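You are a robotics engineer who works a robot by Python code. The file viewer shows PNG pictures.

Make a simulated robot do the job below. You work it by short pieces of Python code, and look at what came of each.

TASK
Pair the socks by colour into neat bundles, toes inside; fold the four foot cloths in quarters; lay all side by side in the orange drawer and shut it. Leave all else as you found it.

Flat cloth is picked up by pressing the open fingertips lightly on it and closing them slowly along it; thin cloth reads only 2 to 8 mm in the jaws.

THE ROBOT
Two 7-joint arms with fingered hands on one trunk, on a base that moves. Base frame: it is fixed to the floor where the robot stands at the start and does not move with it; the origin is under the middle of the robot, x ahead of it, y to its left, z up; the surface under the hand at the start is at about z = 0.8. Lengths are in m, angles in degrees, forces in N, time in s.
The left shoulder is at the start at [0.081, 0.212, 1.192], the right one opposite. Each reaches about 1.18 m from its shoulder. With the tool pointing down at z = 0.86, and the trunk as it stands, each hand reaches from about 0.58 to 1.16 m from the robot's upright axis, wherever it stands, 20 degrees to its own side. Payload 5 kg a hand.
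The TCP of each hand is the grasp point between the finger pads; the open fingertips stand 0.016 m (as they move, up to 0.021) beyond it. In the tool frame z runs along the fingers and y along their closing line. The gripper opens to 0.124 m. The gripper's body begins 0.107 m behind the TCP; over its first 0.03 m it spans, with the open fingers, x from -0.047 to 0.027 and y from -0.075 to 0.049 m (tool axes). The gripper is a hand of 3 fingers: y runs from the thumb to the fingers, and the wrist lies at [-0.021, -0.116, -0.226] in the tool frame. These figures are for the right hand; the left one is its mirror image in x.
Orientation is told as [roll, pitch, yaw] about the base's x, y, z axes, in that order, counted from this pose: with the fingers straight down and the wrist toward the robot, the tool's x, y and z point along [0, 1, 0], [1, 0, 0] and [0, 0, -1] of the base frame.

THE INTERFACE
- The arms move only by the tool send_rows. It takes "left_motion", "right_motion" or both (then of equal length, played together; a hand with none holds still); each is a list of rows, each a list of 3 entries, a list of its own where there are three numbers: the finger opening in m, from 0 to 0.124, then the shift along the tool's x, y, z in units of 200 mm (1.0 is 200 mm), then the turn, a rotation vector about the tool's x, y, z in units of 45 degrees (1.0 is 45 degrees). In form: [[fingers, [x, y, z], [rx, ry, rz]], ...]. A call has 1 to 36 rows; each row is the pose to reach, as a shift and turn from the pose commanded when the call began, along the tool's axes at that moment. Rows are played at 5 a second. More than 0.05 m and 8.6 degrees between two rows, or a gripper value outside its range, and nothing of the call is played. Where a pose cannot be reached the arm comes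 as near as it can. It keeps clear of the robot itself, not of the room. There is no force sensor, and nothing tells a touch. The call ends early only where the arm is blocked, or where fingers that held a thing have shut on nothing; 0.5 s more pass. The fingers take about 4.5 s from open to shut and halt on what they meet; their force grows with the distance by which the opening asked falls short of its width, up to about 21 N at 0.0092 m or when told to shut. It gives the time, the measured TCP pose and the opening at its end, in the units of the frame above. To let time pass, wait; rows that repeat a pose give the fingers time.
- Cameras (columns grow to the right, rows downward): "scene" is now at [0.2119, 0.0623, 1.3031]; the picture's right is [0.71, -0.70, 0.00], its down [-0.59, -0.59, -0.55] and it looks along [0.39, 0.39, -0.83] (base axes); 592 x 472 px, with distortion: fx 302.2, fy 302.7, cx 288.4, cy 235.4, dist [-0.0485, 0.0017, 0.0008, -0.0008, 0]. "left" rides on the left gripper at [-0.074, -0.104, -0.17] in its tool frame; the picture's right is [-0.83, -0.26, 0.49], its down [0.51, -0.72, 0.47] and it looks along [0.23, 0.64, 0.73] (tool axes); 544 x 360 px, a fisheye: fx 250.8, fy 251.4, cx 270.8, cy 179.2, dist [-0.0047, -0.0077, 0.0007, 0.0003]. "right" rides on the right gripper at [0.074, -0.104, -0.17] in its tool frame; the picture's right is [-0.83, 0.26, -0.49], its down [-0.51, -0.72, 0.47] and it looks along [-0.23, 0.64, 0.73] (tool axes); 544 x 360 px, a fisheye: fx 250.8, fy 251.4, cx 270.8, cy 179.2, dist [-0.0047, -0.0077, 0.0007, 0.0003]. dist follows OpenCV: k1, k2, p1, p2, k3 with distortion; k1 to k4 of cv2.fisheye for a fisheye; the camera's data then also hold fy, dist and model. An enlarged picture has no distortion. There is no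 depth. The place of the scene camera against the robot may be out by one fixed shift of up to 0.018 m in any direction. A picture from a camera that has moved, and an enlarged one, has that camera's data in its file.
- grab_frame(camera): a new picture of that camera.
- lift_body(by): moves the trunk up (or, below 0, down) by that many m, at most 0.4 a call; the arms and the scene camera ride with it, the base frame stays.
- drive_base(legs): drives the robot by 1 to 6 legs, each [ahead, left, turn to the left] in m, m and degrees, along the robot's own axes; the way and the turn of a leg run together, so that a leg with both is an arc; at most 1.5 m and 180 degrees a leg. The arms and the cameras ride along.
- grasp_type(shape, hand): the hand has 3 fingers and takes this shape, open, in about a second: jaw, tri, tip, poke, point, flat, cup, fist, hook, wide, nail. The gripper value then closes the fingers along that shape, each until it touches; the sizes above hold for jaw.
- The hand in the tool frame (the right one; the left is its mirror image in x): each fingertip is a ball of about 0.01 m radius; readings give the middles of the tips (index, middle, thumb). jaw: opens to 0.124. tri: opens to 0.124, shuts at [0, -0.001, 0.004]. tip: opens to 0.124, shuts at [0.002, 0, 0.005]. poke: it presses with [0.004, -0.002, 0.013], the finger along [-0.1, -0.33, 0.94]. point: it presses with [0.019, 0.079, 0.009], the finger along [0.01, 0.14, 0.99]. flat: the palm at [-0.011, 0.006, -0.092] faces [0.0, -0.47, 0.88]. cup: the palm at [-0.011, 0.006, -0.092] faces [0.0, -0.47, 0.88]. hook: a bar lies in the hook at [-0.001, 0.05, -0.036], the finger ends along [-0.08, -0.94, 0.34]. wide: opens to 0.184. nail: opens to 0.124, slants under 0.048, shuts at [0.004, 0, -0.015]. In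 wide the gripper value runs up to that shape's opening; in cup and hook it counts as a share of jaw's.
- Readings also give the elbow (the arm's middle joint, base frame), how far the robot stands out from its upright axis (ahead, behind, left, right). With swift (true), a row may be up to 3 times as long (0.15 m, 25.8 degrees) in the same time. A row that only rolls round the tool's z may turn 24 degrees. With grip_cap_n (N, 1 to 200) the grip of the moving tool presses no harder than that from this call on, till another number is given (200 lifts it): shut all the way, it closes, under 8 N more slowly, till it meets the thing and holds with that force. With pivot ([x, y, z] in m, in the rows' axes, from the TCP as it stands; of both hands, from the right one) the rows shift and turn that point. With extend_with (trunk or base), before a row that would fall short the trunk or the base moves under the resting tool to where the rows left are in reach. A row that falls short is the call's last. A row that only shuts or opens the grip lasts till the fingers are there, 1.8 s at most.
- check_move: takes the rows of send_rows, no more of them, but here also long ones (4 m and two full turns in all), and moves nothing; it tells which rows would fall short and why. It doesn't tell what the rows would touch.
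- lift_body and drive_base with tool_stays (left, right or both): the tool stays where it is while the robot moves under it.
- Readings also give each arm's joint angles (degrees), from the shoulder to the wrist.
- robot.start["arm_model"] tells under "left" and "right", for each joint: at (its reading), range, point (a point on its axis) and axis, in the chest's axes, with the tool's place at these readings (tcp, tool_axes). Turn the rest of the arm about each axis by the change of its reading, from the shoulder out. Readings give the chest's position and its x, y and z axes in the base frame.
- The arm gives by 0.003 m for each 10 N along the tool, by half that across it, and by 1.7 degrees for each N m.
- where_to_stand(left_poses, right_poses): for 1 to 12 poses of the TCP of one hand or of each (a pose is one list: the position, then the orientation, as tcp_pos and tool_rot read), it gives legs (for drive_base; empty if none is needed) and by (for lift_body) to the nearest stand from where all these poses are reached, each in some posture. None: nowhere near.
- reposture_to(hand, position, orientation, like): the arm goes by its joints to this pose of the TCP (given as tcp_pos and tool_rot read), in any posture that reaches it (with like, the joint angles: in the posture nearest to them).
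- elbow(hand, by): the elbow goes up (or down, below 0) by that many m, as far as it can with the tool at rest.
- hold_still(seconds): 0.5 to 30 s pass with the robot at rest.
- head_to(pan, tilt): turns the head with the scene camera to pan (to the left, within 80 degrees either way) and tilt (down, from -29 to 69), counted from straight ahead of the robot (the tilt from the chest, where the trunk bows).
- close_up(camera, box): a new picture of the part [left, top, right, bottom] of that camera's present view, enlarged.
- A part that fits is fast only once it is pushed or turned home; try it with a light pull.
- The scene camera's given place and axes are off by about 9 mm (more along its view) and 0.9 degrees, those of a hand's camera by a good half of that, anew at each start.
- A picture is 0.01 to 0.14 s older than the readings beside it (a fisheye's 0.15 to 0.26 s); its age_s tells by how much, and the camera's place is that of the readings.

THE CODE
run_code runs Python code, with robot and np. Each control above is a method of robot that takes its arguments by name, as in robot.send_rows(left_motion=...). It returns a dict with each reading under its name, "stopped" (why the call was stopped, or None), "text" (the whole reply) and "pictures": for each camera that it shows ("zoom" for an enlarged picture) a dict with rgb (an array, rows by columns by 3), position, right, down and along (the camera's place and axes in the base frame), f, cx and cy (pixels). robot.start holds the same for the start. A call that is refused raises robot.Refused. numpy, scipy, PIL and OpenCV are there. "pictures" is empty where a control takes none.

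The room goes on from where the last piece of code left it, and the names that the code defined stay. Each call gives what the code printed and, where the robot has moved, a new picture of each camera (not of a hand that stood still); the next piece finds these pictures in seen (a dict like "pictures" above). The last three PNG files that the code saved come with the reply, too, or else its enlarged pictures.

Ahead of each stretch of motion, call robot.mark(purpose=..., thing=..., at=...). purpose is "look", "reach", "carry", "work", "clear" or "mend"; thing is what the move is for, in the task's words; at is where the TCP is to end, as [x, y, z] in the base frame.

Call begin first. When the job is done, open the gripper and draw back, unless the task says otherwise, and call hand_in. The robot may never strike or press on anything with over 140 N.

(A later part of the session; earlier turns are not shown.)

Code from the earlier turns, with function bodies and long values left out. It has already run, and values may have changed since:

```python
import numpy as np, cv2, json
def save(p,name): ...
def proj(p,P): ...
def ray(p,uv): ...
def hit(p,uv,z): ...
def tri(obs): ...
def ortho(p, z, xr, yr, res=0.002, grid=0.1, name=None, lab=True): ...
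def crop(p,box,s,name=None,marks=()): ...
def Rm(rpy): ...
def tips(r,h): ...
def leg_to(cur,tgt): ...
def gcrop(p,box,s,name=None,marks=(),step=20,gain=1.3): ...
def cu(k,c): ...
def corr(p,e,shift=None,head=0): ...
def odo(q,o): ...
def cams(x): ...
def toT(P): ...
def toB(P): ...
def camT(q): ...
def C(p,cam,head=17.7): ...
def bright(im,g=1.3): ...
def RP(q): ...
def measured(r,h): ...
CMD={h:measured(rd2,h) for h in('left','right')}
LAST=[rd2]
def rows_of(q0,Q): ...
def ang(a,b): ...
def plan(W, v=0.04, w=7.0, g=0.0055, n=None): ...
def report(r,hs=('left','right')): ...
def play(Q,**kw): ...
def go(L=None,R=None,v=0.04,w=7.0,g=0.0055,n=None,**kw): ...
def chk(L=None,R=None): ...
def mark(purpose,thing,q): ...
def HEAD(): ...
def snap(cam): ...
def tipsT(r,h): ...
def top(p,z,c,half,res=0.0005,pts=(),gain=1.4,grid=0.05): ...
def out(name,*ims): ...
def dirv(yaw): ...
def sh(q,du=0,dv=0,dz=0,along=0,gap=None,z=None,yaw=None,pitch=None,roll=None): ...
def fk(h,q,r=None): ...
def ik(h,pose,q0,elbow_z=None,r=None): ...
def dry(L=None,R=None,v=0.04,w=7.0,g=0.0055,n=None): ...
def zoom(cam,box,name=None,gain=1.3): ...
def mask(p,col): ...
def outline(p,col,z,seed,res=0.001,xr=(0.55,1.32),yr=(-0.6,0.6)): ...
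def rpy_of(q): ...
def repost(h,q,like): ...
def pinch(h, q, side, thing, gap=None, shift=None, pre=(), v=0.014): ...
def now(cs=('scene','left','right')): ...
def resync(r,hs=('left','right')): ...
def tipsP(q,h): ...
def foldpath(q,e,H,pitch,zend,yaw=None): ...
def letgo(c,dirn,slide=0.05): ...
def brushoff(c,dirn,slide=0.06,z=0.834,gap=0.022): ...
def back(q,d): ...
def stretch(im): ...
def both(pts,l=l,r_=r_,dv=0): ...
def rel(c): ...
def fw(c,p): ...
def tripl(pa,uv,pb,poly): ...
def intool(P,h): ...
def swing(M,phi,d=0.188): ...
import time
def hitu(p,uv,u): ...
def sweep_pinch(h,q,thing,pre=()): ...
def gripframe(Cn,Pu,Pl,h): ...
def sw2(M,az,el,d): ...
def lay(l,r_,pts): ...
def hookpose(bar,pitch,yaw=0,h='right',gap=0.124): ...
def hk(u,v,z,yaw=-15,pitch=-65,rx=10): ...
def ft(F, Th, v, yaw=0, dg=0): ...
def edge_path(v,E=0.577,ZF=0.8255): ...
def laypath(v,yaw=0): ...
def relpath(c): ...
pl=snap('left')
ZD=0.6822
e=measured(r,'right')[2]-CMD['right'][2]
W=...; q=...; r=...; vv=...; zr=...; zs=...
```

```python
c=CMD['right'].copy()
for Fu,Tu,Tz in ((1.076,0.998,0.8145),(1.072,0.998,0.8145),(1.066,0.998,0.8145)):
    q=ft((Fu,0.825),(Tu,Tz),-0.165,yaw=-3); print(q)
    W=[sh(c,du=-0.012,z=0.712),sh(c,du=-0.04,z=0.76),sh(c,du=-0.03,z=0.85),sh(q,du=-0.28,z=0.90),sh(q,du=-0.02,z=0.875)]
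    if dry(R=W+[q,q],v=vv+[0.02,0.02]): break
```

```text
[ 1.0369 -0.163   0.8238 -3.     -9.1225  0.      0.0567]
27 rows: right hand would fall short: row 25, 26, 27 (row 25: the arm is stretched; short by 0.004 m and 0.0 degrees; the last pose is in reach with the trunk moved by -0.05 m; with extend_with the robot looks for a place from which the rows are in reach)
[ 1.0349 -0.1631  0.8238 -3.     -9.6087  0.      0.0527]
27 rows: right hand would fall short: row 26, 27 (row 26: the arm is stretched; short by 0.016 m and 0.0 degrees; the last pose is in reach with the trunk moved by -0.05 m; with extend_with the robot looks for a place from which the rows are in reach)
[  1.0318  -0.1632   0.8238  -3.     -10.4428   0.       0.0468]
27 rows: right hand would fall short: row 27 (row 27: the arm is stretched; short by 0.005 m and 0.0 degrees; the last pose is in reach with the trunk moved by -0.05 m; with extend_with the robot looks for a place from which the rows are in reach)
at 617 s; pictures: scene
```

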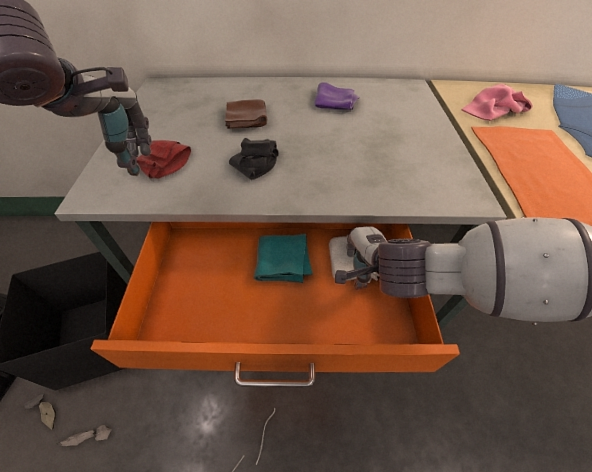

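```python
c=CMD['right'].copy(); q=ft((1.078,0.825),(0.99,0.8175),-0.165,yaw=-3)
W=[sh(c,du=-0.012,z=0.712),sh(c,du=-0.04,z=0.76),sh(c,du=-0.03,z=0.85),sh(q,du=-0.30,z=0.90),sh(q,du=-0.055,z=0.88)]
if dry(R=W,v=vv):
    mark('reach','purple foot cloth',q); r=go(R=W,v=vv)
    r=robot.drive_base(legs=[[0.04,0,0]]); print(r['stopped'],r['robot x, y, heading']); resync(r); print(CMD)
    zr=zoom('right',[150,120,400,355]); P=[(*p[:3],0.01) for p in tipsP(q,'right')]; zs=zoom('scene',[235,210,425,320])
    out('a.png',bright(zs['rgb'],1.5),top(zr,0.818,(1.07,-0.17),0.12,0.0005,gain=1.7,pts=P)); dry(R=[q])
```

```text
22 rows: every row is in reach
right t=622.9 pos [ 0.9799 -0.1625  0.8793] ypr [-3.1 -6.4  0.3] gap 0.0667 err mm [ 0.8  0.2 -0.7] tip bottoms [0.8694 0.8688 0.8606]
None [-0.1521, 0.2144, 18.2]
{'left': array([0.6074, 0.2625, 0.9725, 4.    , 0.    , 0.    , 0.034 ]), 'right': array([ 1.0206, -0.162 ,  0.8797, -3.1   , -6.1   ,  0.3   ,  0.0663])}
2 rows: every row is in reach
at 624 s; pictures: scene, right, left, a.png
```

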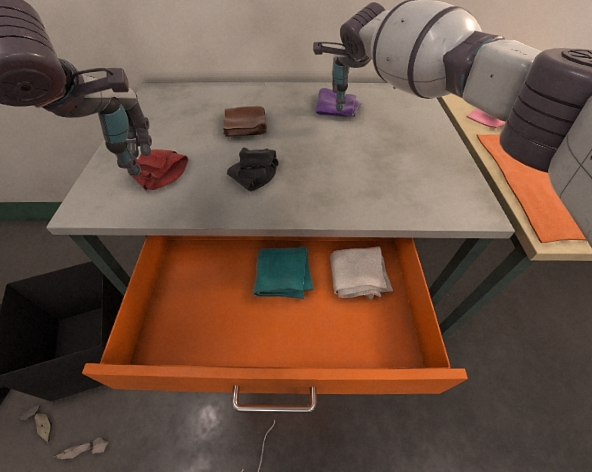

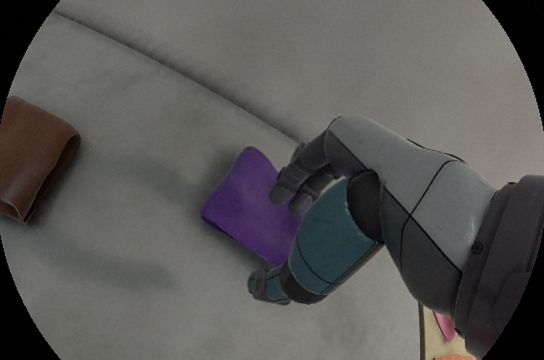

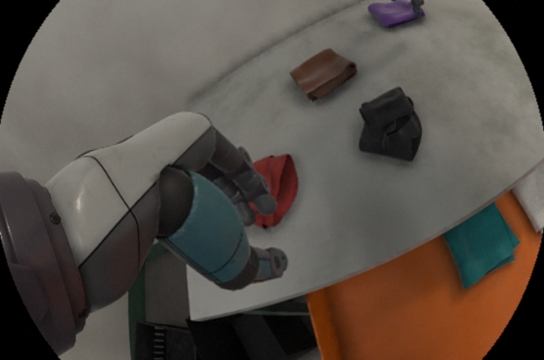

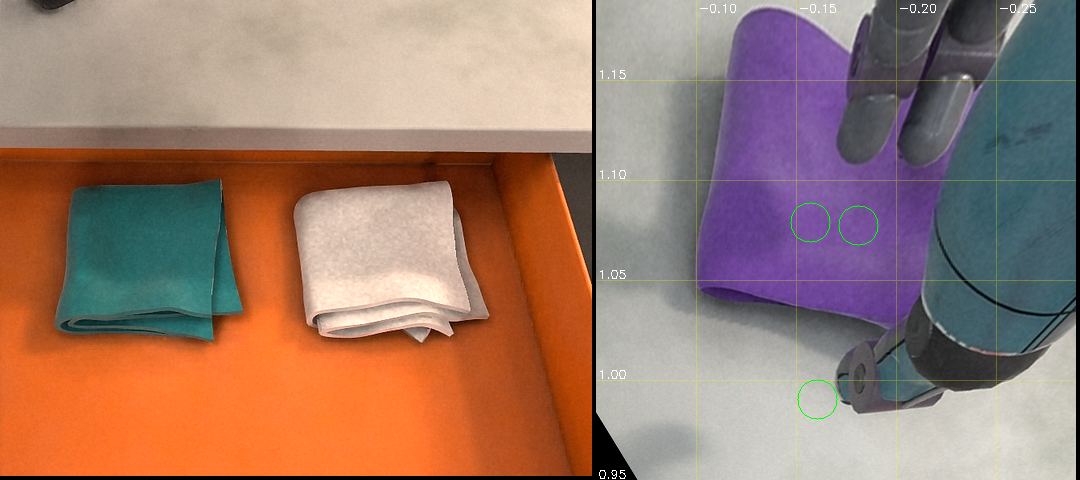

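```python
ZF=0.8238
q=ft((1.087,ZF),(0.999,0.8178),-0.166,yaw=-9)
r=go(R=[sh(q,z=0.845),q],v=[0.02,0.008]); e=measured(r,'right')[2]-CMD['right'][2]
if e<0.0005: ZF-=0.002; r=go(R=[ft((1.087,ZF),(0.999,0.8165),-0.166,yaw=-9)],n=1); e=measured(r,'right')[2]-CMD['right'][2]
print(ZF,e)
if 0.0004<e<0.0045:
    W=[ft((1.06,ZF),(0.972,0.8178),-0.162,yaw=-8),ft((0.85,ZF),(0.762,0.8178),-0.135,yaw=-2),ft((0.69,ZF),(0.602,0.8178),-0.12,yaw=0)]
    l0=CMD['left'].copy(); L=[sh(l0,du=0.02,gap=0.038),np.array([0.83,0.19,0.95,4,-3,0,0.058]),np.array([0.925,0.125,0.90,5,-5.5,0,0.066])]
    mark('carry','purple foot cloth',W[-1]); go(L=L,R=W,n=[3,9,8])
zr=zoom('right',[130,120,400,355]); P=[(*p[:3],0.01) for p in tipsP(CMD['right'],'right')]
out('a.png',bright(zr['rgb'],1.7),top(zr,0.803,(0.68,-0.12),0.13,0.0005,gain=1.7,pts=P))
```

```text
right t=625.8 pos [ 1.0443 -0.1592  0.8279] ypr [-8.8 -5.6 -0.2] gap 0.0660 err mm [ 0.7 -0.1  3.1] tip bottoms [0.8169 0.8169 0.8098]
0.8238 0.003071918567807086
left t=631.0 pos [0.9254 0.1241 0.8995] ypr [ 5.1 -5.4 -0.1] gap 0.0643 err mm [ 0.4 -0.9 -0.5] tip bottoms [0.8891 0.8892 0.8831]
right t=631.0 pos [ 0.6474 -0.1205  0.8264] ypr [-0.2 -5.8 -0.1] gap 0.0658 err mm [ 1.3 -0.5  1.6] tip bottoms [0.816  0.8167 0.8082]
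at 631 s; pictures: scene, right, left, a.png
```

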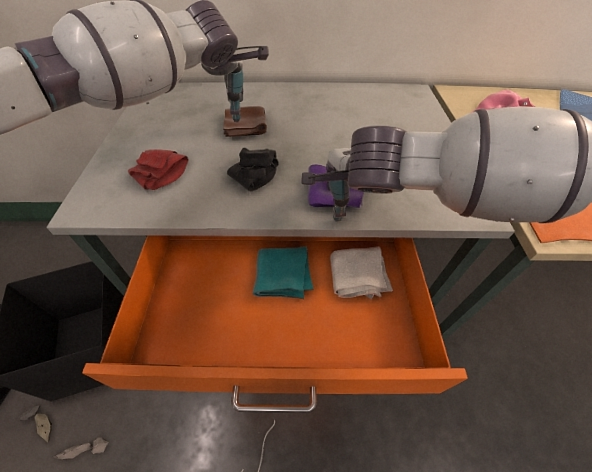

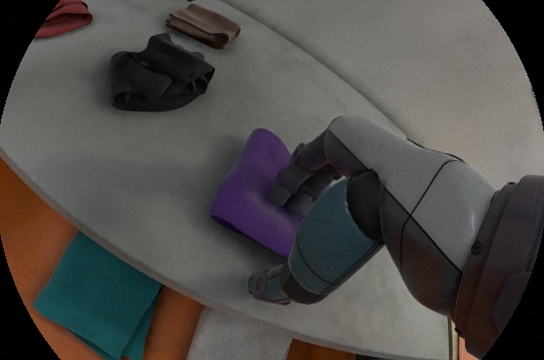

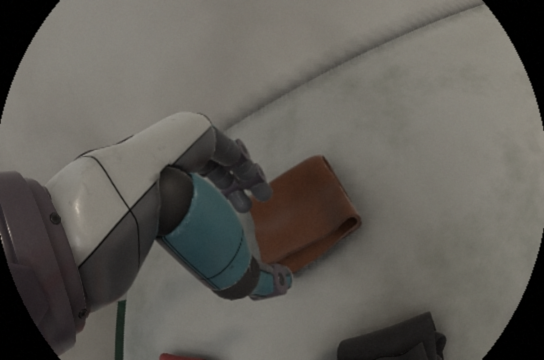

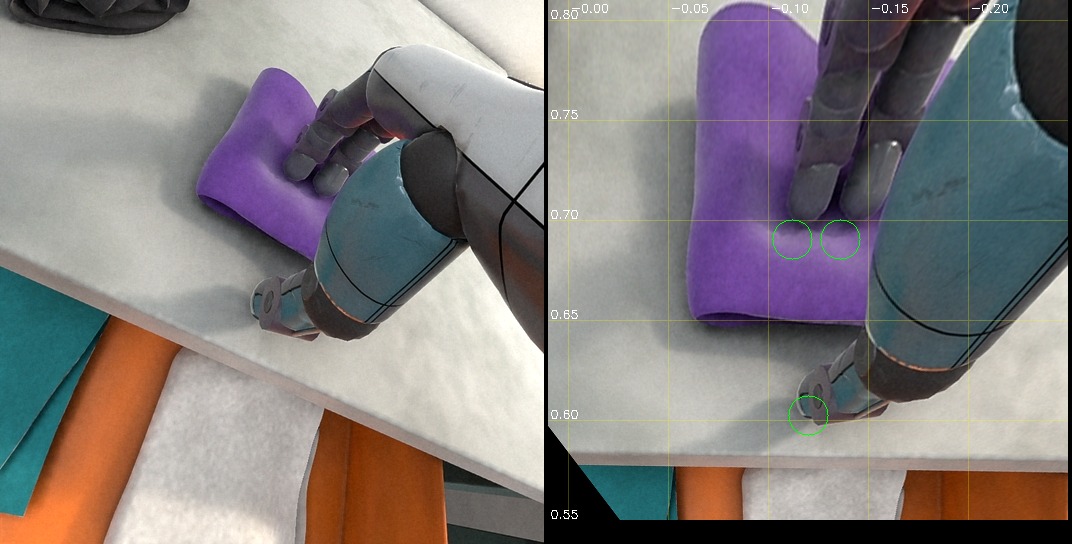

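```python
W=edge_path(-0.12,E=0.579,ZF=0.825); W+=[sh(W[-1],gap=0),sh(W[-1],gap=0)]
mark('reach','purple foot cloth',W[-1]); r=go(R=W,n=[3,4,5,5,3,2,1],grip_cap_n=10); print(toT(np.array(r['right_elbow'])))
zr=zoom('right',[130,100,400,355]); out('a.png',bright(zr['rgb'],1.9))
c=CMD['right'].copy(); W=[sh(c,du=-0.012,dz=0.012),np.array([0.495,-0.06,0.85,3,-52,0,0]),np.array([0.48,0.10,0.84,3,-47,0,0]),np.array([0.485,0.195,0.81,0,-45,0,0])]
dry(R=W+laypath(0.198)+relpath(laypath(0.198)[-1]),v=0.02)
qq=np.array(r['right_joint angles'])
for P in [W[-1]]+laypath(0.198)[1::2]+[laypath(0.198)[-1]]:
    for ez in (0.9,1.0): print(ez,ik('right',np.array(P),qq,ez))
```

```text
right t=636.0 pos [ 0.5701 -0.1202  0.8162] ypr [  0.2 -55.7  -0.1] gap 0.0161 err mm [ 0.2 -0.2 -0.4] tip bottoms [0.8154 0.8175 0.793 ]
[ 0.296  -0.5508  1.0169]
40 rows: every row is in reach
0.9 (array([  83.3,    8.7, -103.1,  116.5,  -32.8, -112.1,   91.7]), np.float64(0.0), array([ 0.385, -0.246,  0.9  ]))
1.0 (array([  89.2,    7.2, -108.1,  116.6,  -26.7, -115. ,   97.9]), np.float64(0.8), array([ 0.412, -0.234,  0.937]))
0.9 (array([  83. ,   10.2, -100.2,  108.3,  -27.3, -102.1,   95.4]), np.float64(0.0), array([ 0.383, -0.258,  0.9  ]))
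1.0 (array([  98.2,    5.3, -115.1,  108.3,  -11.8, -107.8,  112. ]), np.float64(0.0), array([ 0.446, -0.22 ,  1.   ]))
0.9 (array([  83.3,    9.2, -103.6,  110.8,  -17.3, -105.2,   99.6]), np.float64(0.0), array([ 0.384, -0.251,  0.9  ]))
1.0 (array([  98.4,    3.5, -117.7,  110.8,   -1.5, -108. ,  117.4]), np.float64(0.0), array([ 0.446, -0.206,  1.   ]))
0.9 (array([  83.3,    9.1, -103.9,  111.2,   -8.2, -104.1,  102.1]), np.float64(0.0), array([ 0.384, -0.25 ,  0.9  ]))
1.0 (array([  98.4,    3.3, -117.9,  111.2,    6.8, -104.3,  119.9]), np.float64(0.0), array([ 0.446, -0.204,  1.   ]))
at 636 s; pictures: scene, right, a.png
```

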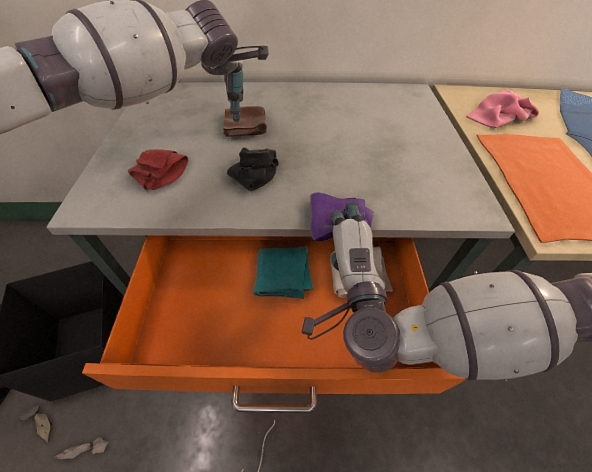

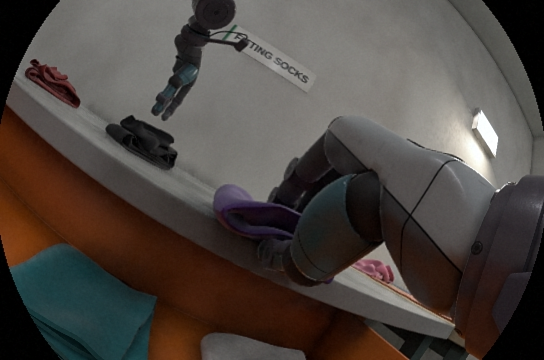

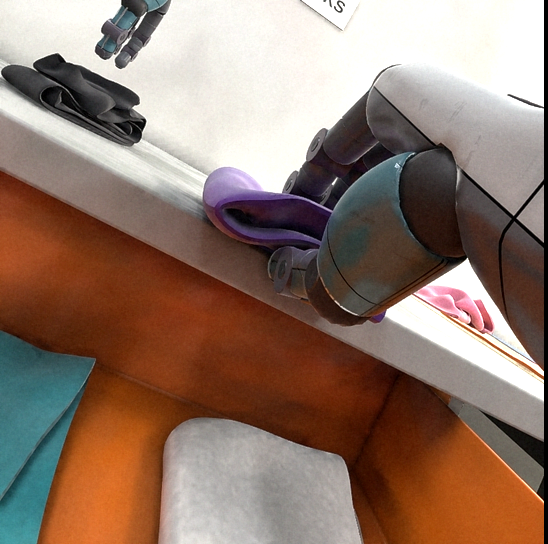

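```python
def laypath2(u,vend,yaw):
    s=np.sign(yaw); P=[(0.10,0.785,-46),(0.092,0.762,-42),(0.064,0.745,-38),(0.029,0.72,-31),(0,0.689,-22)]
    return [np.array([u,vend+s*d,z,yaw,p,0,0]) for d,z,p in P]
def relpath2(c):
    return [sh(c,gap=0.02,dz=-0.002,pitch=-20),sh(c,gap=0.04,along=-0.014,z=0.688,pitch=-15),sh(c,gap=0.052,along=-0.042,z=0.693,pitch=-10),sh(c,gap=0.06,along=-0.045,z=0.73,pitch=-6)]
c=CMD['right'].copy(); LP=laypath2(0.38,-0.022,90)
W=[sh(c,du=-0.012,dz=0.012),np.array([0.50,-0.095,0.84,15,-52,0,0]),np.array([0.425,-0.01,0.83,60,-49,0,0]),sh(LP[0],z=0.80,dv=-0.01)]
if dry(R=W+LP[1:]+relpath2(LP[-1]),v=0.02,w=6):
    mark('carry','purple foot cloth',LP[-1]); r=go(R=W,v=[0.01,0.02,0.025,0.02],w=6); print(toT(np.array(r['right_elbow'])),r['right_joint angles'])
    time.sleep(0.7); zr=zoom('right',[130,100,400,355]); zs=zoom('scene',[190,240,370,400]); out('a.png',bright(zs['rgb'],1.5),bright(zr['rgb'],1.8))
```

```text
36 rows: every row is in reach
right t=640.9 pos [0.3801 0.0677 0.8009] ypr [ 90.  -46.1  -0.1] gap 0.0156 err mm [ 0.1 -0.3  0.9] tip bottoms [0.7981 0.7983 0.7786]
[ 0.4039 -0.4824  1.1921] [124.3, 37.4, -144.0, 122.2, -110.4, -37.2, 172.4]
at 641 s; pictures: scene, right, a.png
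```

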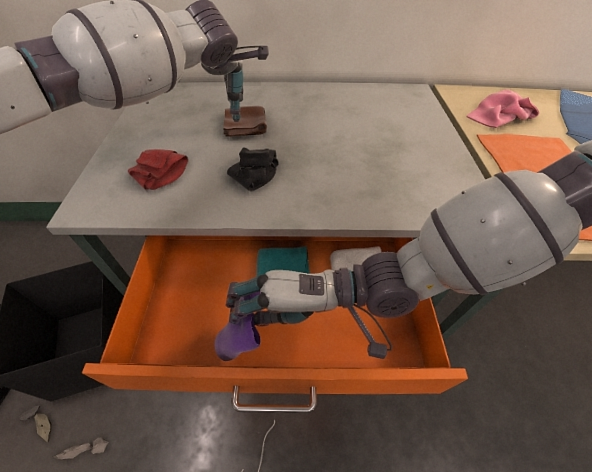

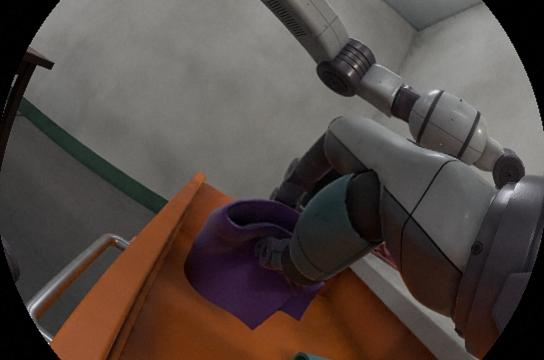

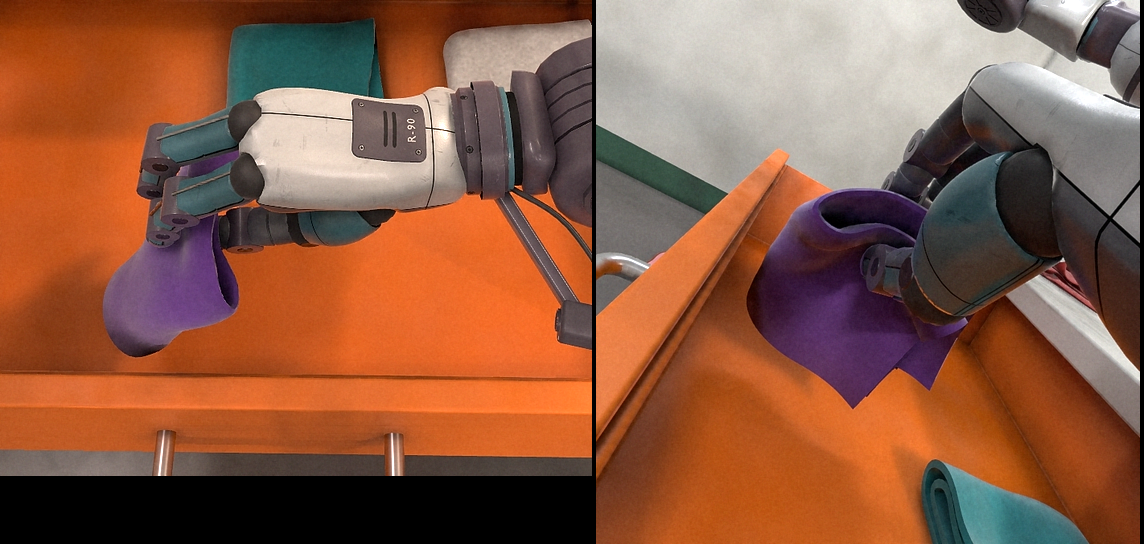

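```python
print('front inner top',hit(zs,(300,374),0.765))
LP=laypath2(0.385,-0.022,90); RP2=relpath2(LP[-1])
if dry(R=LP+RP2,v=0.013):
    r=go(R=LP,v=0.012); time.sleep(0.5)
    zr=zoom('right',[130,100,400,355]); zs=zoom('scene',[190,240,370,400]); out('a.png',bright(zs['rgb'],1.5),bright(zr['rgb'],1.8))
```

```text
front inner top [ 0.3038 -0.0004  0.765 ]
25 rows: every row is in reach
right t=644.9 pos [ 0.3842 -0.0225  0.6902] ypr [ 90.  -22.   -0.2] gap 0.0101 err mm [-0.8 -0.5  1.2] tip bottoms [0.6807 0.681  0.6713]
at 645 s; pictures: scene, right, a.png
```

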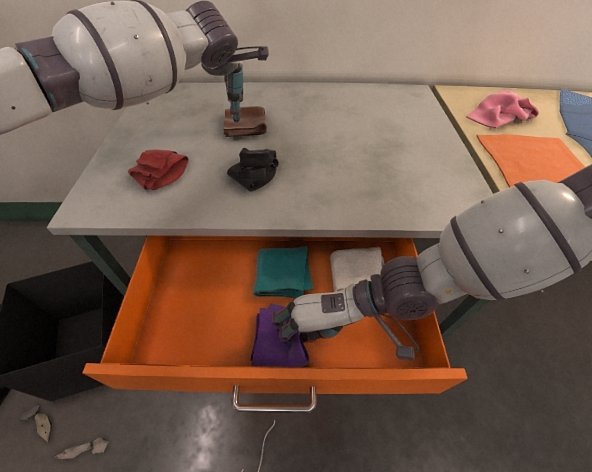

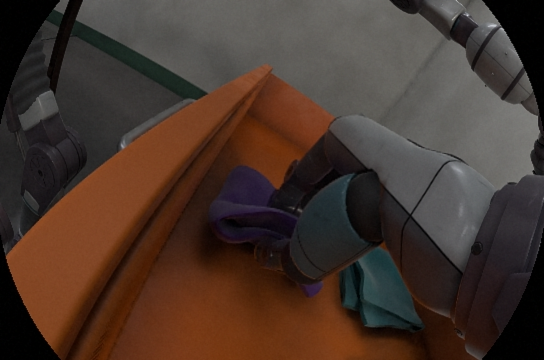

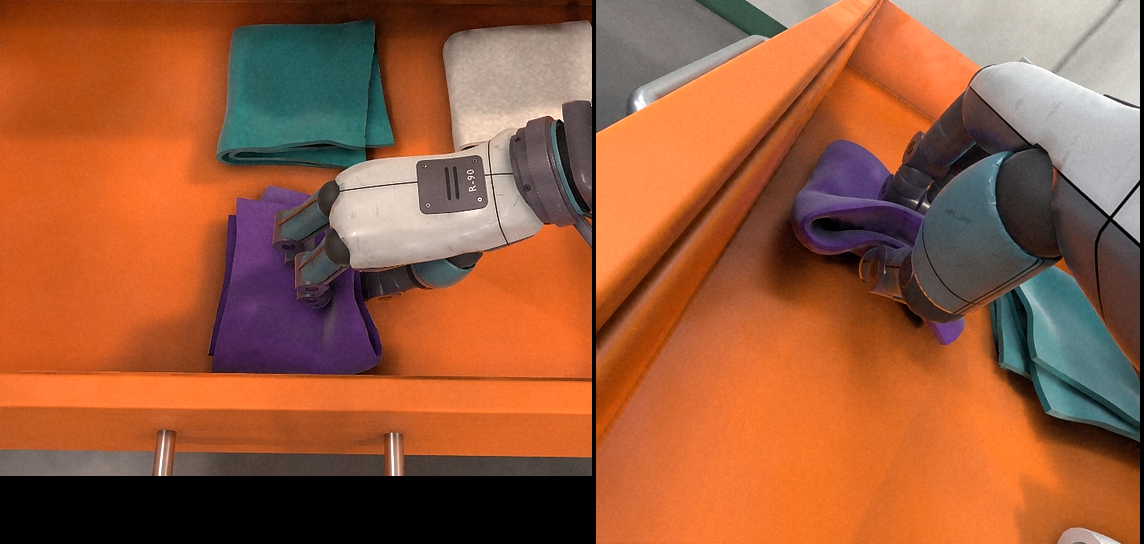

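```python
W=relpath2(CMD['right'].copy())+[np.array([0.43,-0.13,0.84,70,-8,0,0.062]),np.array([0.60,-0.33,0.95,25,-8,0,0.066])]
if dry(R=W,n=[3,4,4,3,4,8]):
    mark('clear','purple foot cloth',W[-1]); r=go(R=W,n=[3,4,4,3,4,8]); print(r['right_joint angles'],toT(np.array(r['right_elbow'])))
    zs=zoom('scene',[235,230,415,385]); zl=zoom('left',[170,120,420,355])
    ql=ft((0.985,0.8255),(0.897,0.819),0.110,yaw=5); P=[(*p[:3],0.01) for p in tipsP(ql,'left')]
    out('a.png',bright(zs['rgb'],1.5),top(zl,0.818,(0.98,0.11),0.12,0.0005,gain=1.8,pts=P))
```

```text
26 rows: every row is in reach
right t=652.7 pos [ 0.6001 -0.3305  0.9517] ypr [25.3 -8.  -0.1] gap 0.0643 err mm [ 0.1 -0.5  1.7] tip bottoms [0.9425 0.9427 0.9317]
[51.4, 29.6, 10.3, 121.8, -130.9, 98.5, 172.3] [ 0.1911 -0.4522  0.8229]
at 653 s; pictures: scene, right, a.png
```

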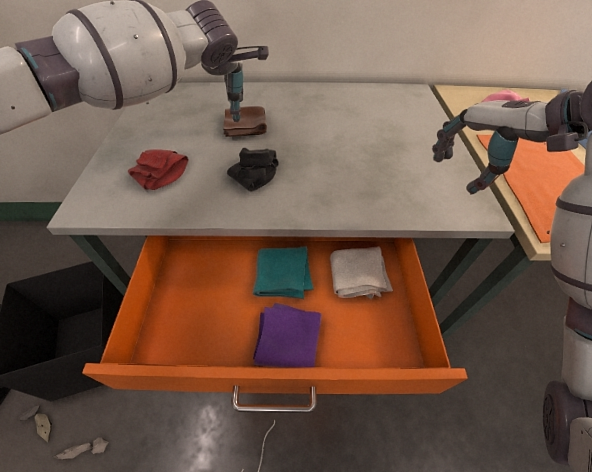

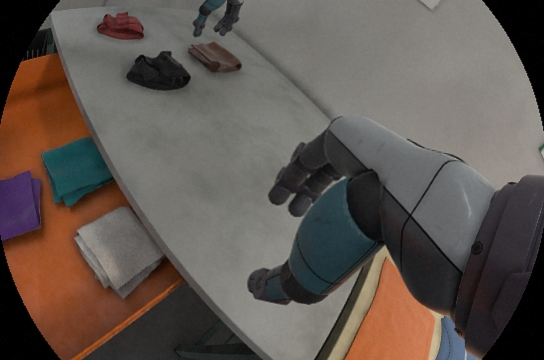

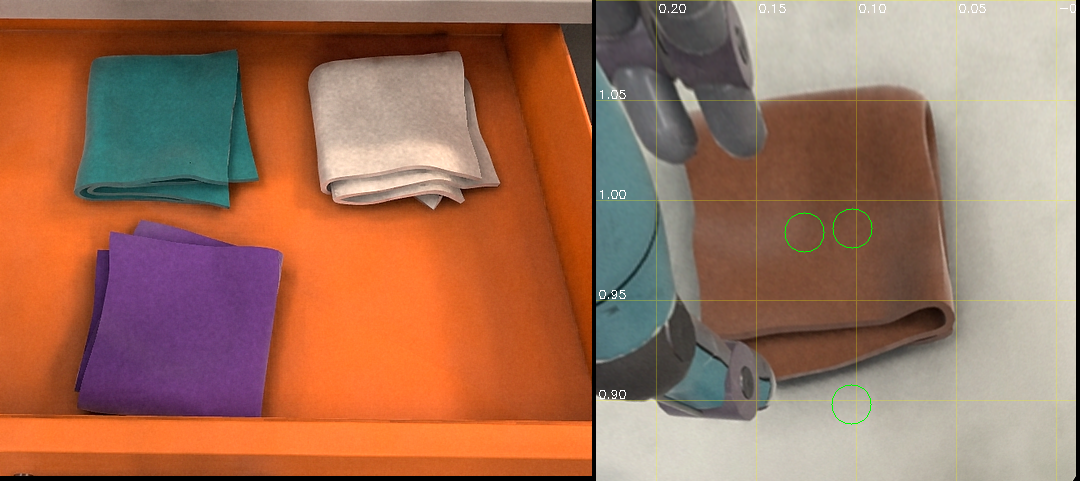

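```python
ZF=0.8255
q=ft((0.988,ZF),(0.900,0.819),0.111,yaw=6)
mark('reach','brown foot cloth',q); r=go(L=[sh(q,z=0.848),q],v=[0.025,0.008]); e=measured(r,'left')[2]-CMD['left'][2]
if e<0.0003: ZF-=0.002; r=go(L=[ft((0.988,ZF),(0.900,0.8175),0.111,yaw=6)],n=1); e=measured(r,'left')[2]-CMD['left'][2]
print(ZF,e)
if 0.0002<e<0.0045:
    f=lambda u,v,y: ft((u,ZF),(u-0.088,0.819),v,yaw=y)
    W=[f(0.988,0.09,6),f(0.975,-0.01,3),f(0.92,-0.078,0),f(0.82,-0.085,0),f(0.69,-0.08,0)]
    if dry(L=W,v=0.022):
        mark('carry','brown foot cloth',W[-1]); go(L=W,v=[0.011,0.022,0.022,0.024,0.022])
zl=zoom('left',[140,120,410,355]); P=[(*p[:3],0.01) for p in tipsP(CMD['left'],'left')]
out('a.png',bright(zl['rgb'],1.8),top(zl,0.803,(0.68,-0.08),0.13,0.0005,gain=1.8,pts=P)); print(LAST[0]['left_joint angles'],toT(np.array(LAST[0]['left_elbow'])))
```

```text
left t=654.4 pos [0.9451 0.1051 0.8268] ypr [ 6.1 -5.7 -0.2] gap 0.0648 err mm [ 0.8 -1.3  0.5] tip bottoms [0.8167 0.8167 0.8102]
0.8255 0.0005212818178447209
20 rows: every row is in reach
left t=659.1 pos [ 0.6472 -0.0804  0.8264] ypr [ 0.1 -5.8 -0. ] gap 0.0653 err mm [ 1.1 -0.4  0.1] tip bottoms [0.8145 0.8165 0.8097]
[107.6, 23.8, -95.1, 109.0, 32.5, -83.1, 91.1] [0.4437 0.3761 1.0931]
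at 659 s; pictures: scene, left, a.png
```

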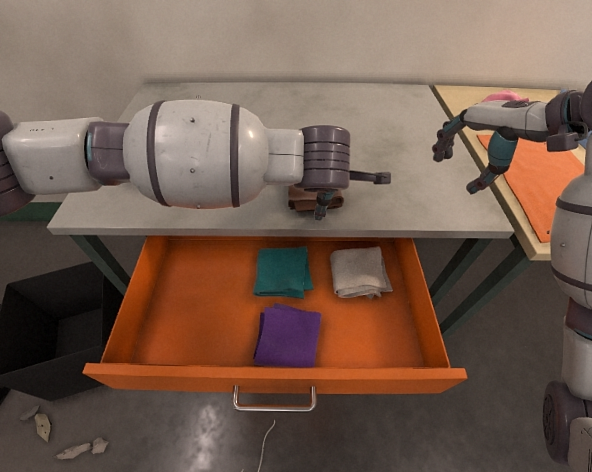

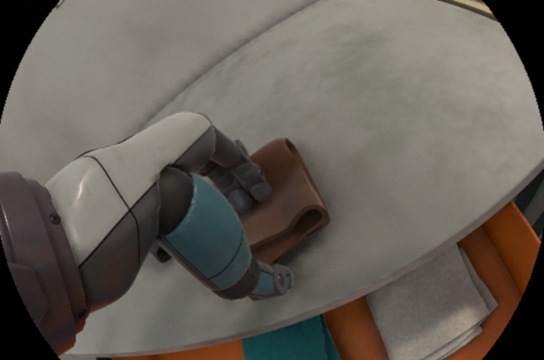

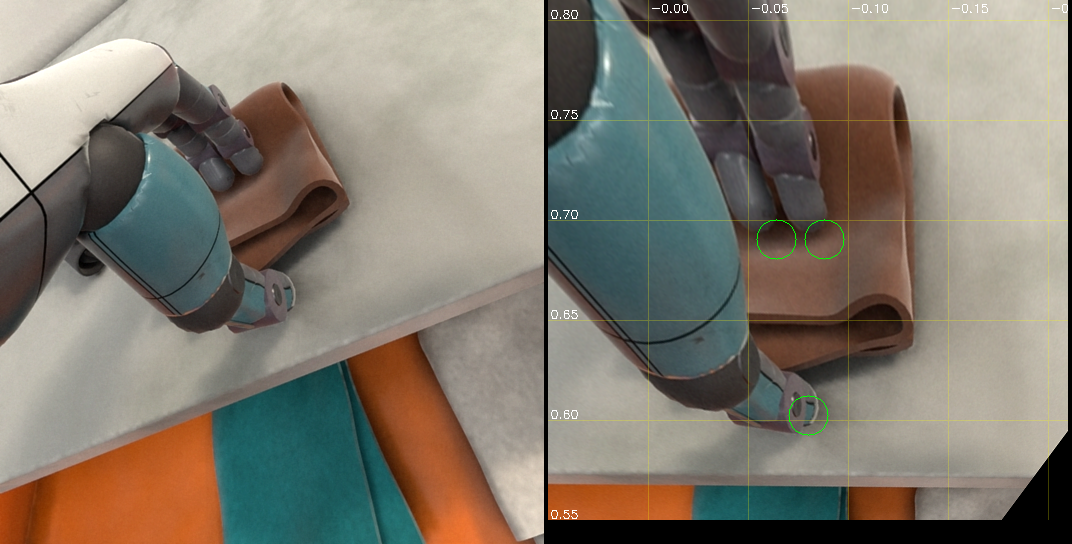

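```python
W=edge_path(-0.08,E=0.575,ZF=0.825); W+=[sh(W[-1],gap=0),sh(W[-1],gap=0)]
LP=laypath(0.195); c=W[-1]
W2=[sh(c,du=-0.012,dz=0.012),np.array([0.495,-0.02,0.845,0,-53,0,0]),np.array([0.485,0.12,0.835,0,-49,0,0]),np.array([0.495,0.192,0.805,0,-46,0,0])]
if dry(L=W+W2+LP+relpath(LP[-1]),v=0.025,g=0.01):
    mark('reach','brown foot cloth',W[-1]); r=go(L=W,n=[3,4,5,5,3,2,1],grip_cap_n=10); print(toT(np.array(r['left_elbow'])),r['left_joint angles'])
    if r['left_finger_gap']>0.009:
        mark('carry','brown foot cloth',LP[-1]); r=go(L=W2,v=[0.01,0.02,0.026,0.018]); print(toT(np.array(r['left_elbow'])),r['left_joint angles'])
    zl=zoom('left',[140,100,410,355]); zs=zoom('scene',[120,210,280,350]); out('a.png',bright(zs['rgb'],1.5),bright(zl['rgb'],1.9))
```

```text
42 rows: every row is in reach
left t=664.5 pos [ 0.5671 -0.0811  0.816 ] ypr [  0.1 -55.7  -0.1] gap 0.0168 err mm [ 1.2 -1.1 -0.6] tip bottoms [0.8169 0.8185 0.7941]
[0.4055 0.3548 0.9739] [93.3, 21.0, -112.3, 117.5, -37.2, -106.3, 103.6]
left t=668.5 pos [0.4959 0.1916 0.8043] ypr [ -0.  -45.9  -0.1] gap 0.0144 err mm [ 0.9 -0.4 -0.7] tip bottoms [0.801  0.8031 0.7828]
[0.1696 0.6254 1.0172] [74.8, 63.5, -97.0, 137.4, -45.5, -80.2, 103.8]
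at 669 s; pictures: scene, left, a.png
```

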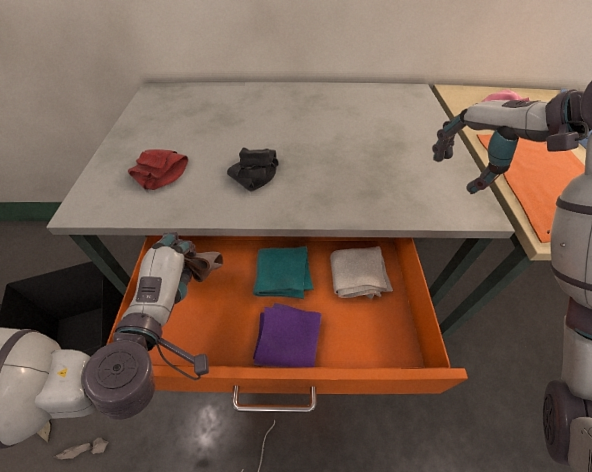

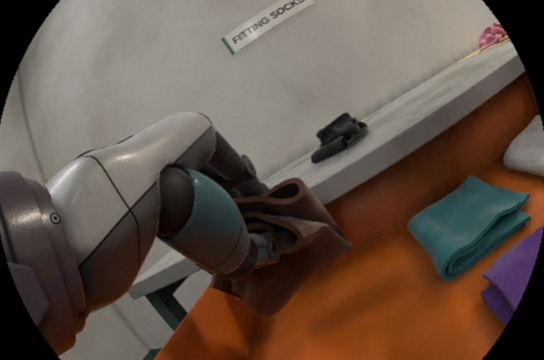

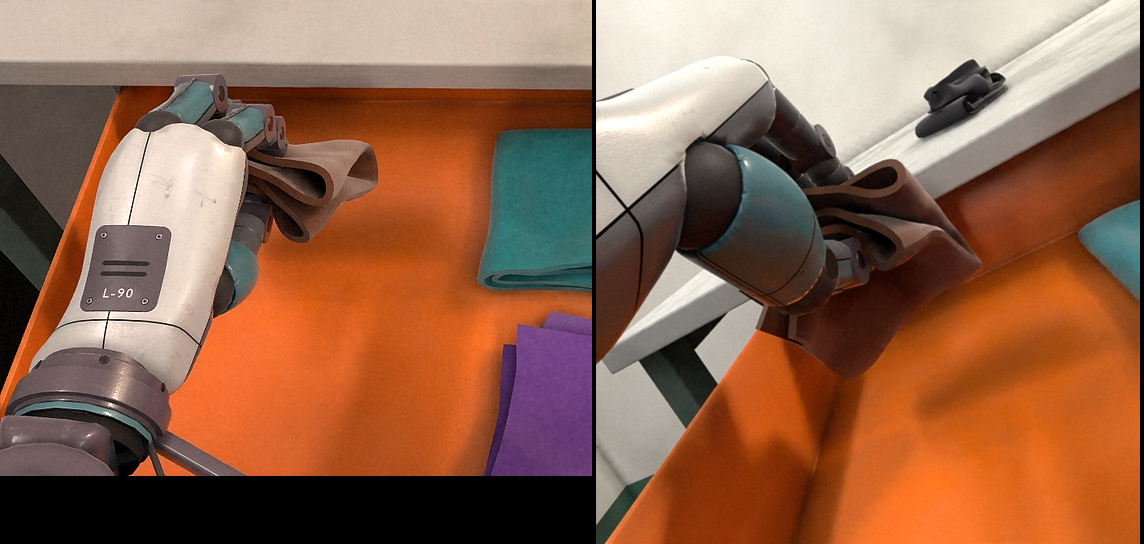

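```python
LP=laypath(0.19)
LP[1][0]=0.543; LP[1][2]=0.757; LP[2][0]=0.523; LP[2][2]=0.743
for q in LP[3:]: q[2]+=0.002
r=go(L=LP,v=0.0125); print(toT(np.array(r['left_elbow'])))
W=relpath(CMD['left'].copy())
for q in W[1:3]: q[2]+=0.002
mark('clear','brown foot cloth',W[-1]); r=go(L=W,n=[3,4,4,3]); time.sleep(1)
zl=zoom('left',[140,100,410,355]); zs=zoom('scene',[120,210,280,350]); out('a.png',bright(zs['rgb'],1.5),bright(zl['rgb'],1.9)); out('b.png',top(zl,0.68,(0.49,0.19),0.12,0.0005,gain=1.8))
```

```text
left t=672.9 pos [0.4649 0.1893 0.6908] ypr [  0. -22.  -0.] gap 0.0106 err mm [ 0.9 -0.7 -0.2] tip bottoms [0.6804 0.6823 0.6719]
[0.1826 0.6168 1.0101]
left t=676.3 pos [0.4406 0.1893 0.7177] ypr [-0.1 -6.1  0.2] gap 0.0629 err mm [ 0.6 -0.7 -0.3] tip bottoms [0.7065 0.707  0.6997]
at 676 s; pictures: scene, left, a.png, b.png
```

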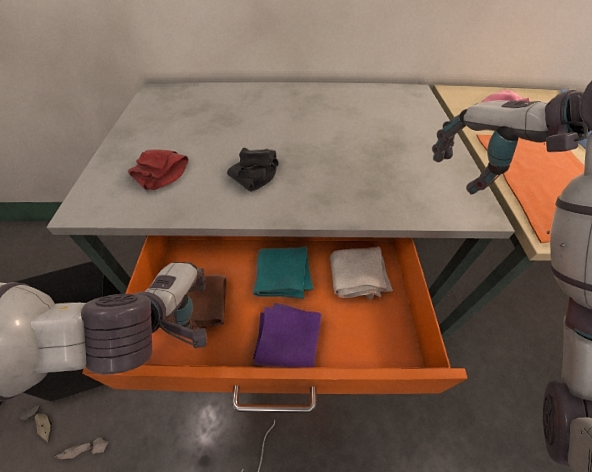

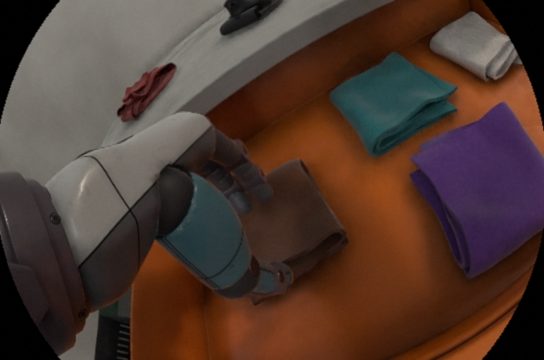

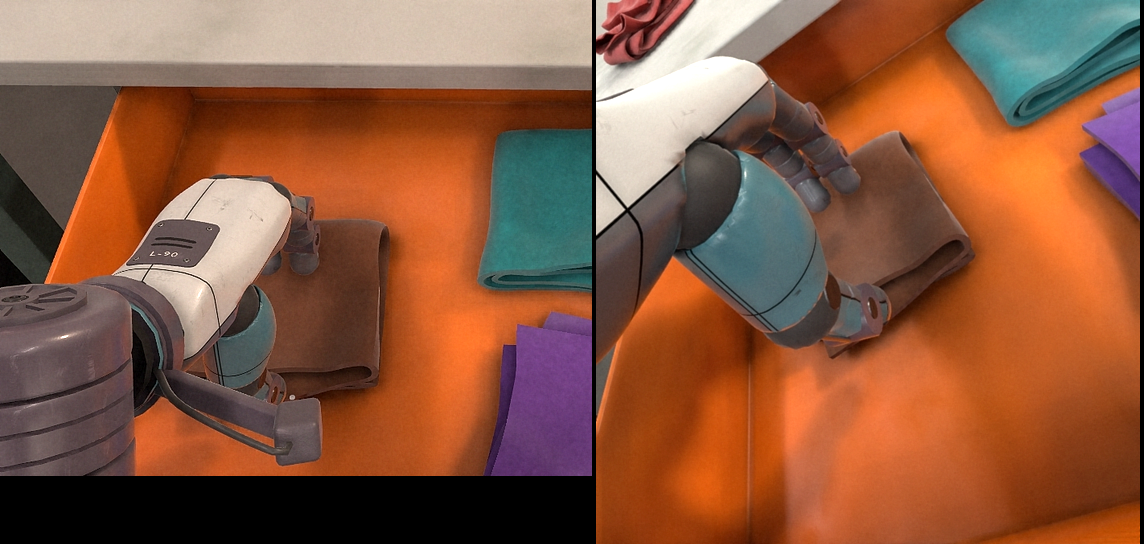

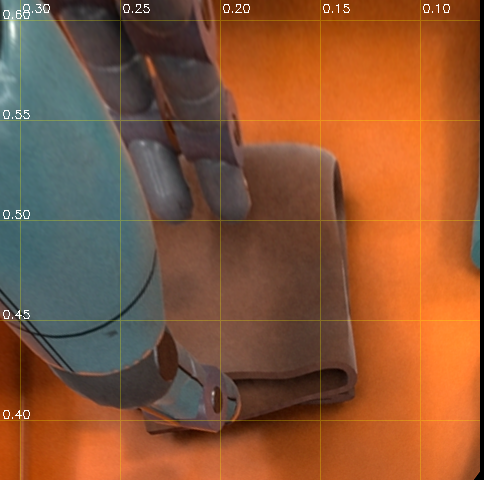

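```python
ZD=0.6835
q=ft((0.474,ZD),(0.385,ZD-0.005),0.191); mark('carry','brown foot cloth',sh(q,du=0.08)); r=go(L=[sh(q,z=0.697),q],v=[0.014,0.008]); e=measured(r,'left')[2]-CMD['left'][2]
if e<0.0004: q=sh(q,dz=-0.0025); r=go(L=[q],n=1); e=measured(r,'left')[2]-CMD['left'][2]
if e>0.0003:
    r=go(L=[sh(q,du=0.081)],v=0.012)
    c=CMD['left'].copy()
    W=[sh(c,du=-0.012,z=0.712),sh(c,du=-0.04,z=0.76),sh(c,du=-0.025,z=0.85,yaw=-12),np.array([0.65,0.16,0.92,-50,-10,0,0.066]),np.array([0.775,0.125,0.915,-85,-14,0,0.066])]
    if dry(L=W,v=vv):
        mark('reach','black socks',[0.78,0.11,0.84]); r=go(L=W,v=vv); print(r['left_joint angles'],toT(np.array(r['left_elbow'])))
        zl=zoom('left',[170,120,420,355]); zs=zoom('scene',[150,235,400,385]); zr=zoom('right',[115,30,205,110])
        out('a.png',bright(zs['rgb'],1.5)); out('b.png',bright(zl['rgb'],2.6),bright(zr['rgb'],2.6))
```

```text
left t=677.6 pos [0.4308 0.1898 0.6862] ypr [-0.1 -5.1  0.2] gap 0.0658 err mm [ 1.1 -1.2  1.2] tip bottoms [0.6742 0.6752 0.6697]
left t=679.5 pos [0.511  0.1899 0.6866] ypr [-0.1 -5.1  0.2] gap 0.0672 err mm [ 0.4 -1.1  1.6] tip bottoms [0.6745 0.6758 0.6701]
18 rows: every row is in reach
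left t=683.6 pos [0.7752 0.125  0.9149] ypr [-84.9 -13.8   0. ] gap 0.0660 err mm [ 0.2  0.  -0.1] tip bottoms [0.9108 0.9099 0.8919]
[106.3, 39.1, -76.7, 71.9, 122.8, -63.4, -64.7] [0.3856 0.4893 1.1081]
at 684 s; pictures: scene, left, a.png, b.png
```

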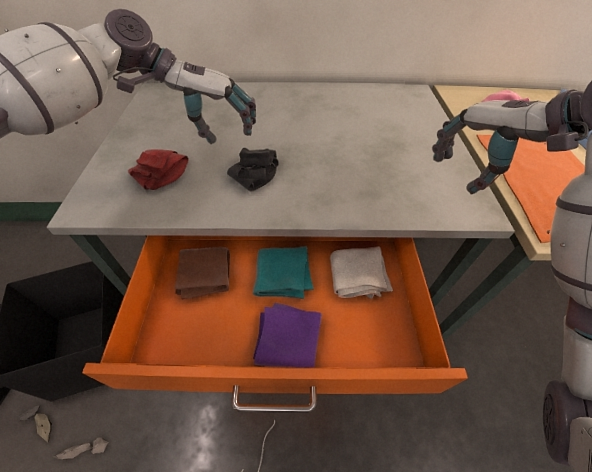

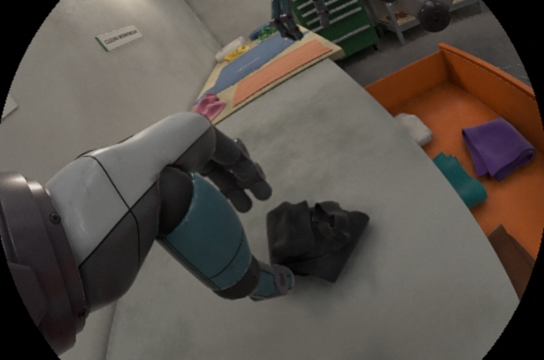

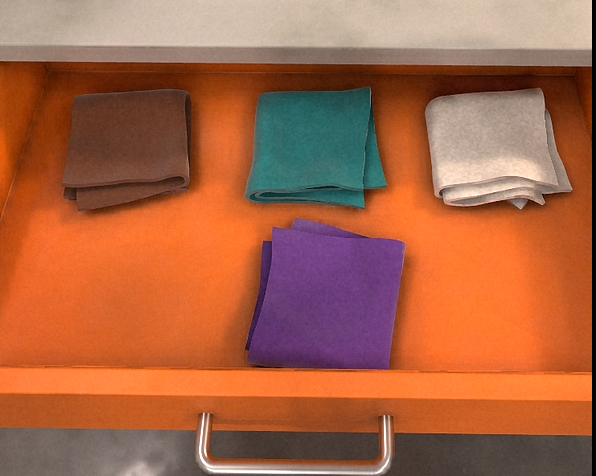

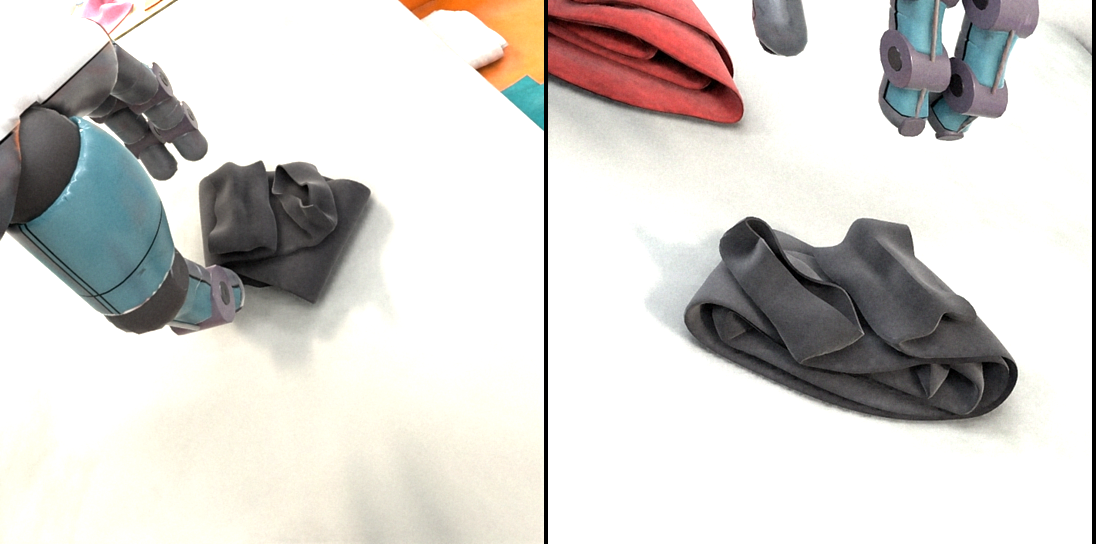

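```python
def ft2(Fu,Fv,Fz,yaw,Tz=0.8185,dist=0.088):
    return ft((Fu,Fz),(Fu-dist,Tz),Fv,yaw=yaw)
q=ft2(0.768,0.072,0.836,-110); P=[(*p[:3],0.01) for p in tipsP(q,'left')]; print(q,P)
zl=zoom('left',[230,160,400,330]); zs=zoom('scene',[212,130,298,200])
out('a.png',top(zl,0.835,(0.77,0.085),0.11,0.0004,gain=2.4,pts=P),top(zs,0.835,(0.77,0.085),0.11,0.0004,gain=2.0,pts=P)); out('b.png',top(zl,0.812,(0.77,0.085),0.11,0.0004,gain=2.4,pts=P))
```

```text
[   0.7832    0.1137    0.8313 -110.      -12.5243    0.        0.0677] [(np.float64(0.7603896864237288), np.float64(0.07448127049553077), np.float64(0.8370846308122267), 0.01), (np.float64(0.7829423093225907), np.float64(0.06627278705571474), np.float64(0.8370846308122267), 0.01), (np.float64(0.7978641402566089), np.float64(0.15405105100645872), np.float64(0.8176278751893051), 0.01)]
at 684 s; pictures: a.png, b.png
```

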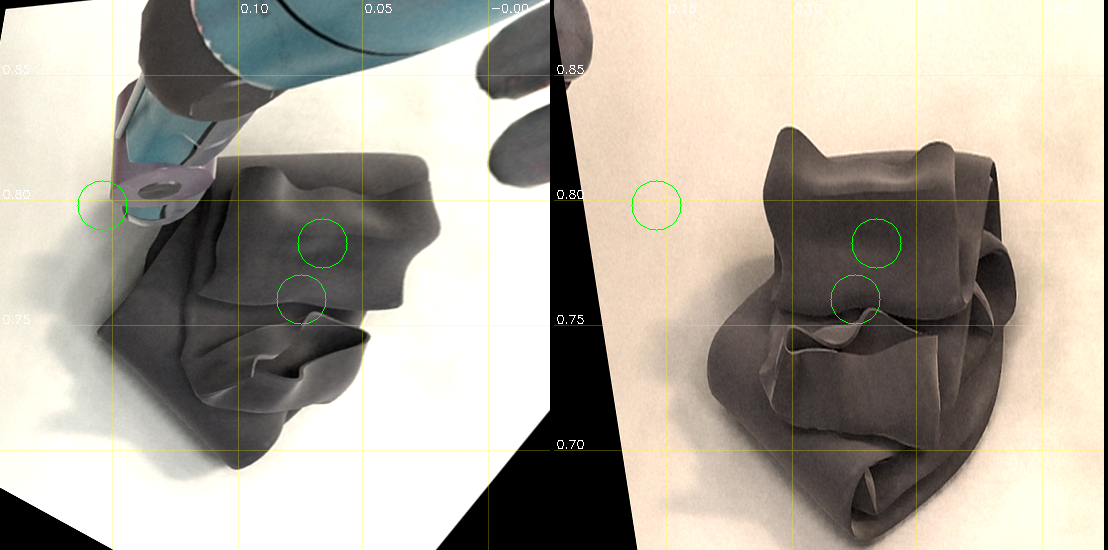

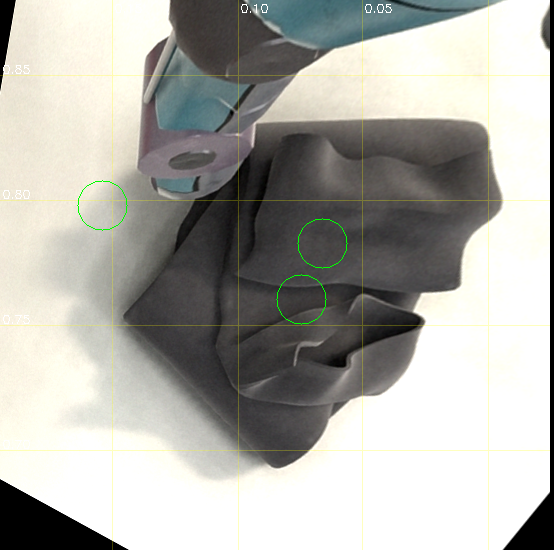

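```python
Fz=0.834
q=ft2(0.767,0.066,Fz,-110); r=go(L=[sh(q,z=0.868),q],v=[0.022,0.009]); e=measured(r,'left')[2]-CMD['left'][2]
while e<0.0006 and Fz>0.821:
    Fz-=0.004; q=ft2(0.767,0.066,Fz,-110); r=go(L=[q],n=1); e=measured(r,'left')[2]-CMD['left'][2]
print(Fz,e)
zl=zoom('left',[190,140,400,350]); zr=zoom('right',[115,30,205,110]); out('b.png',bright(zl['rgb'],2.4),bright(zr['rgb'],2.4))
```

```text
left t=686.0 pos [0.7833 0.107  0.8299] ypr [-109.8  -11.5   -0.2] gap 0.0667 err mm [ 1.2 -0.6 -0.4] tip bottoms [0.8241 0.8231 0.8086]
left t=686.7 pos [0.7837 0.1068 0.8295] ypr [-109.8   -8.9    0. ] gap 0.0667 err mm [ 1.6 -0.7  1.2] tip bottoms [0.8217 0.8208 0.8101]
0.83 0.0012219249560410095
at 687 s; pictures: scene, left, b.png
```

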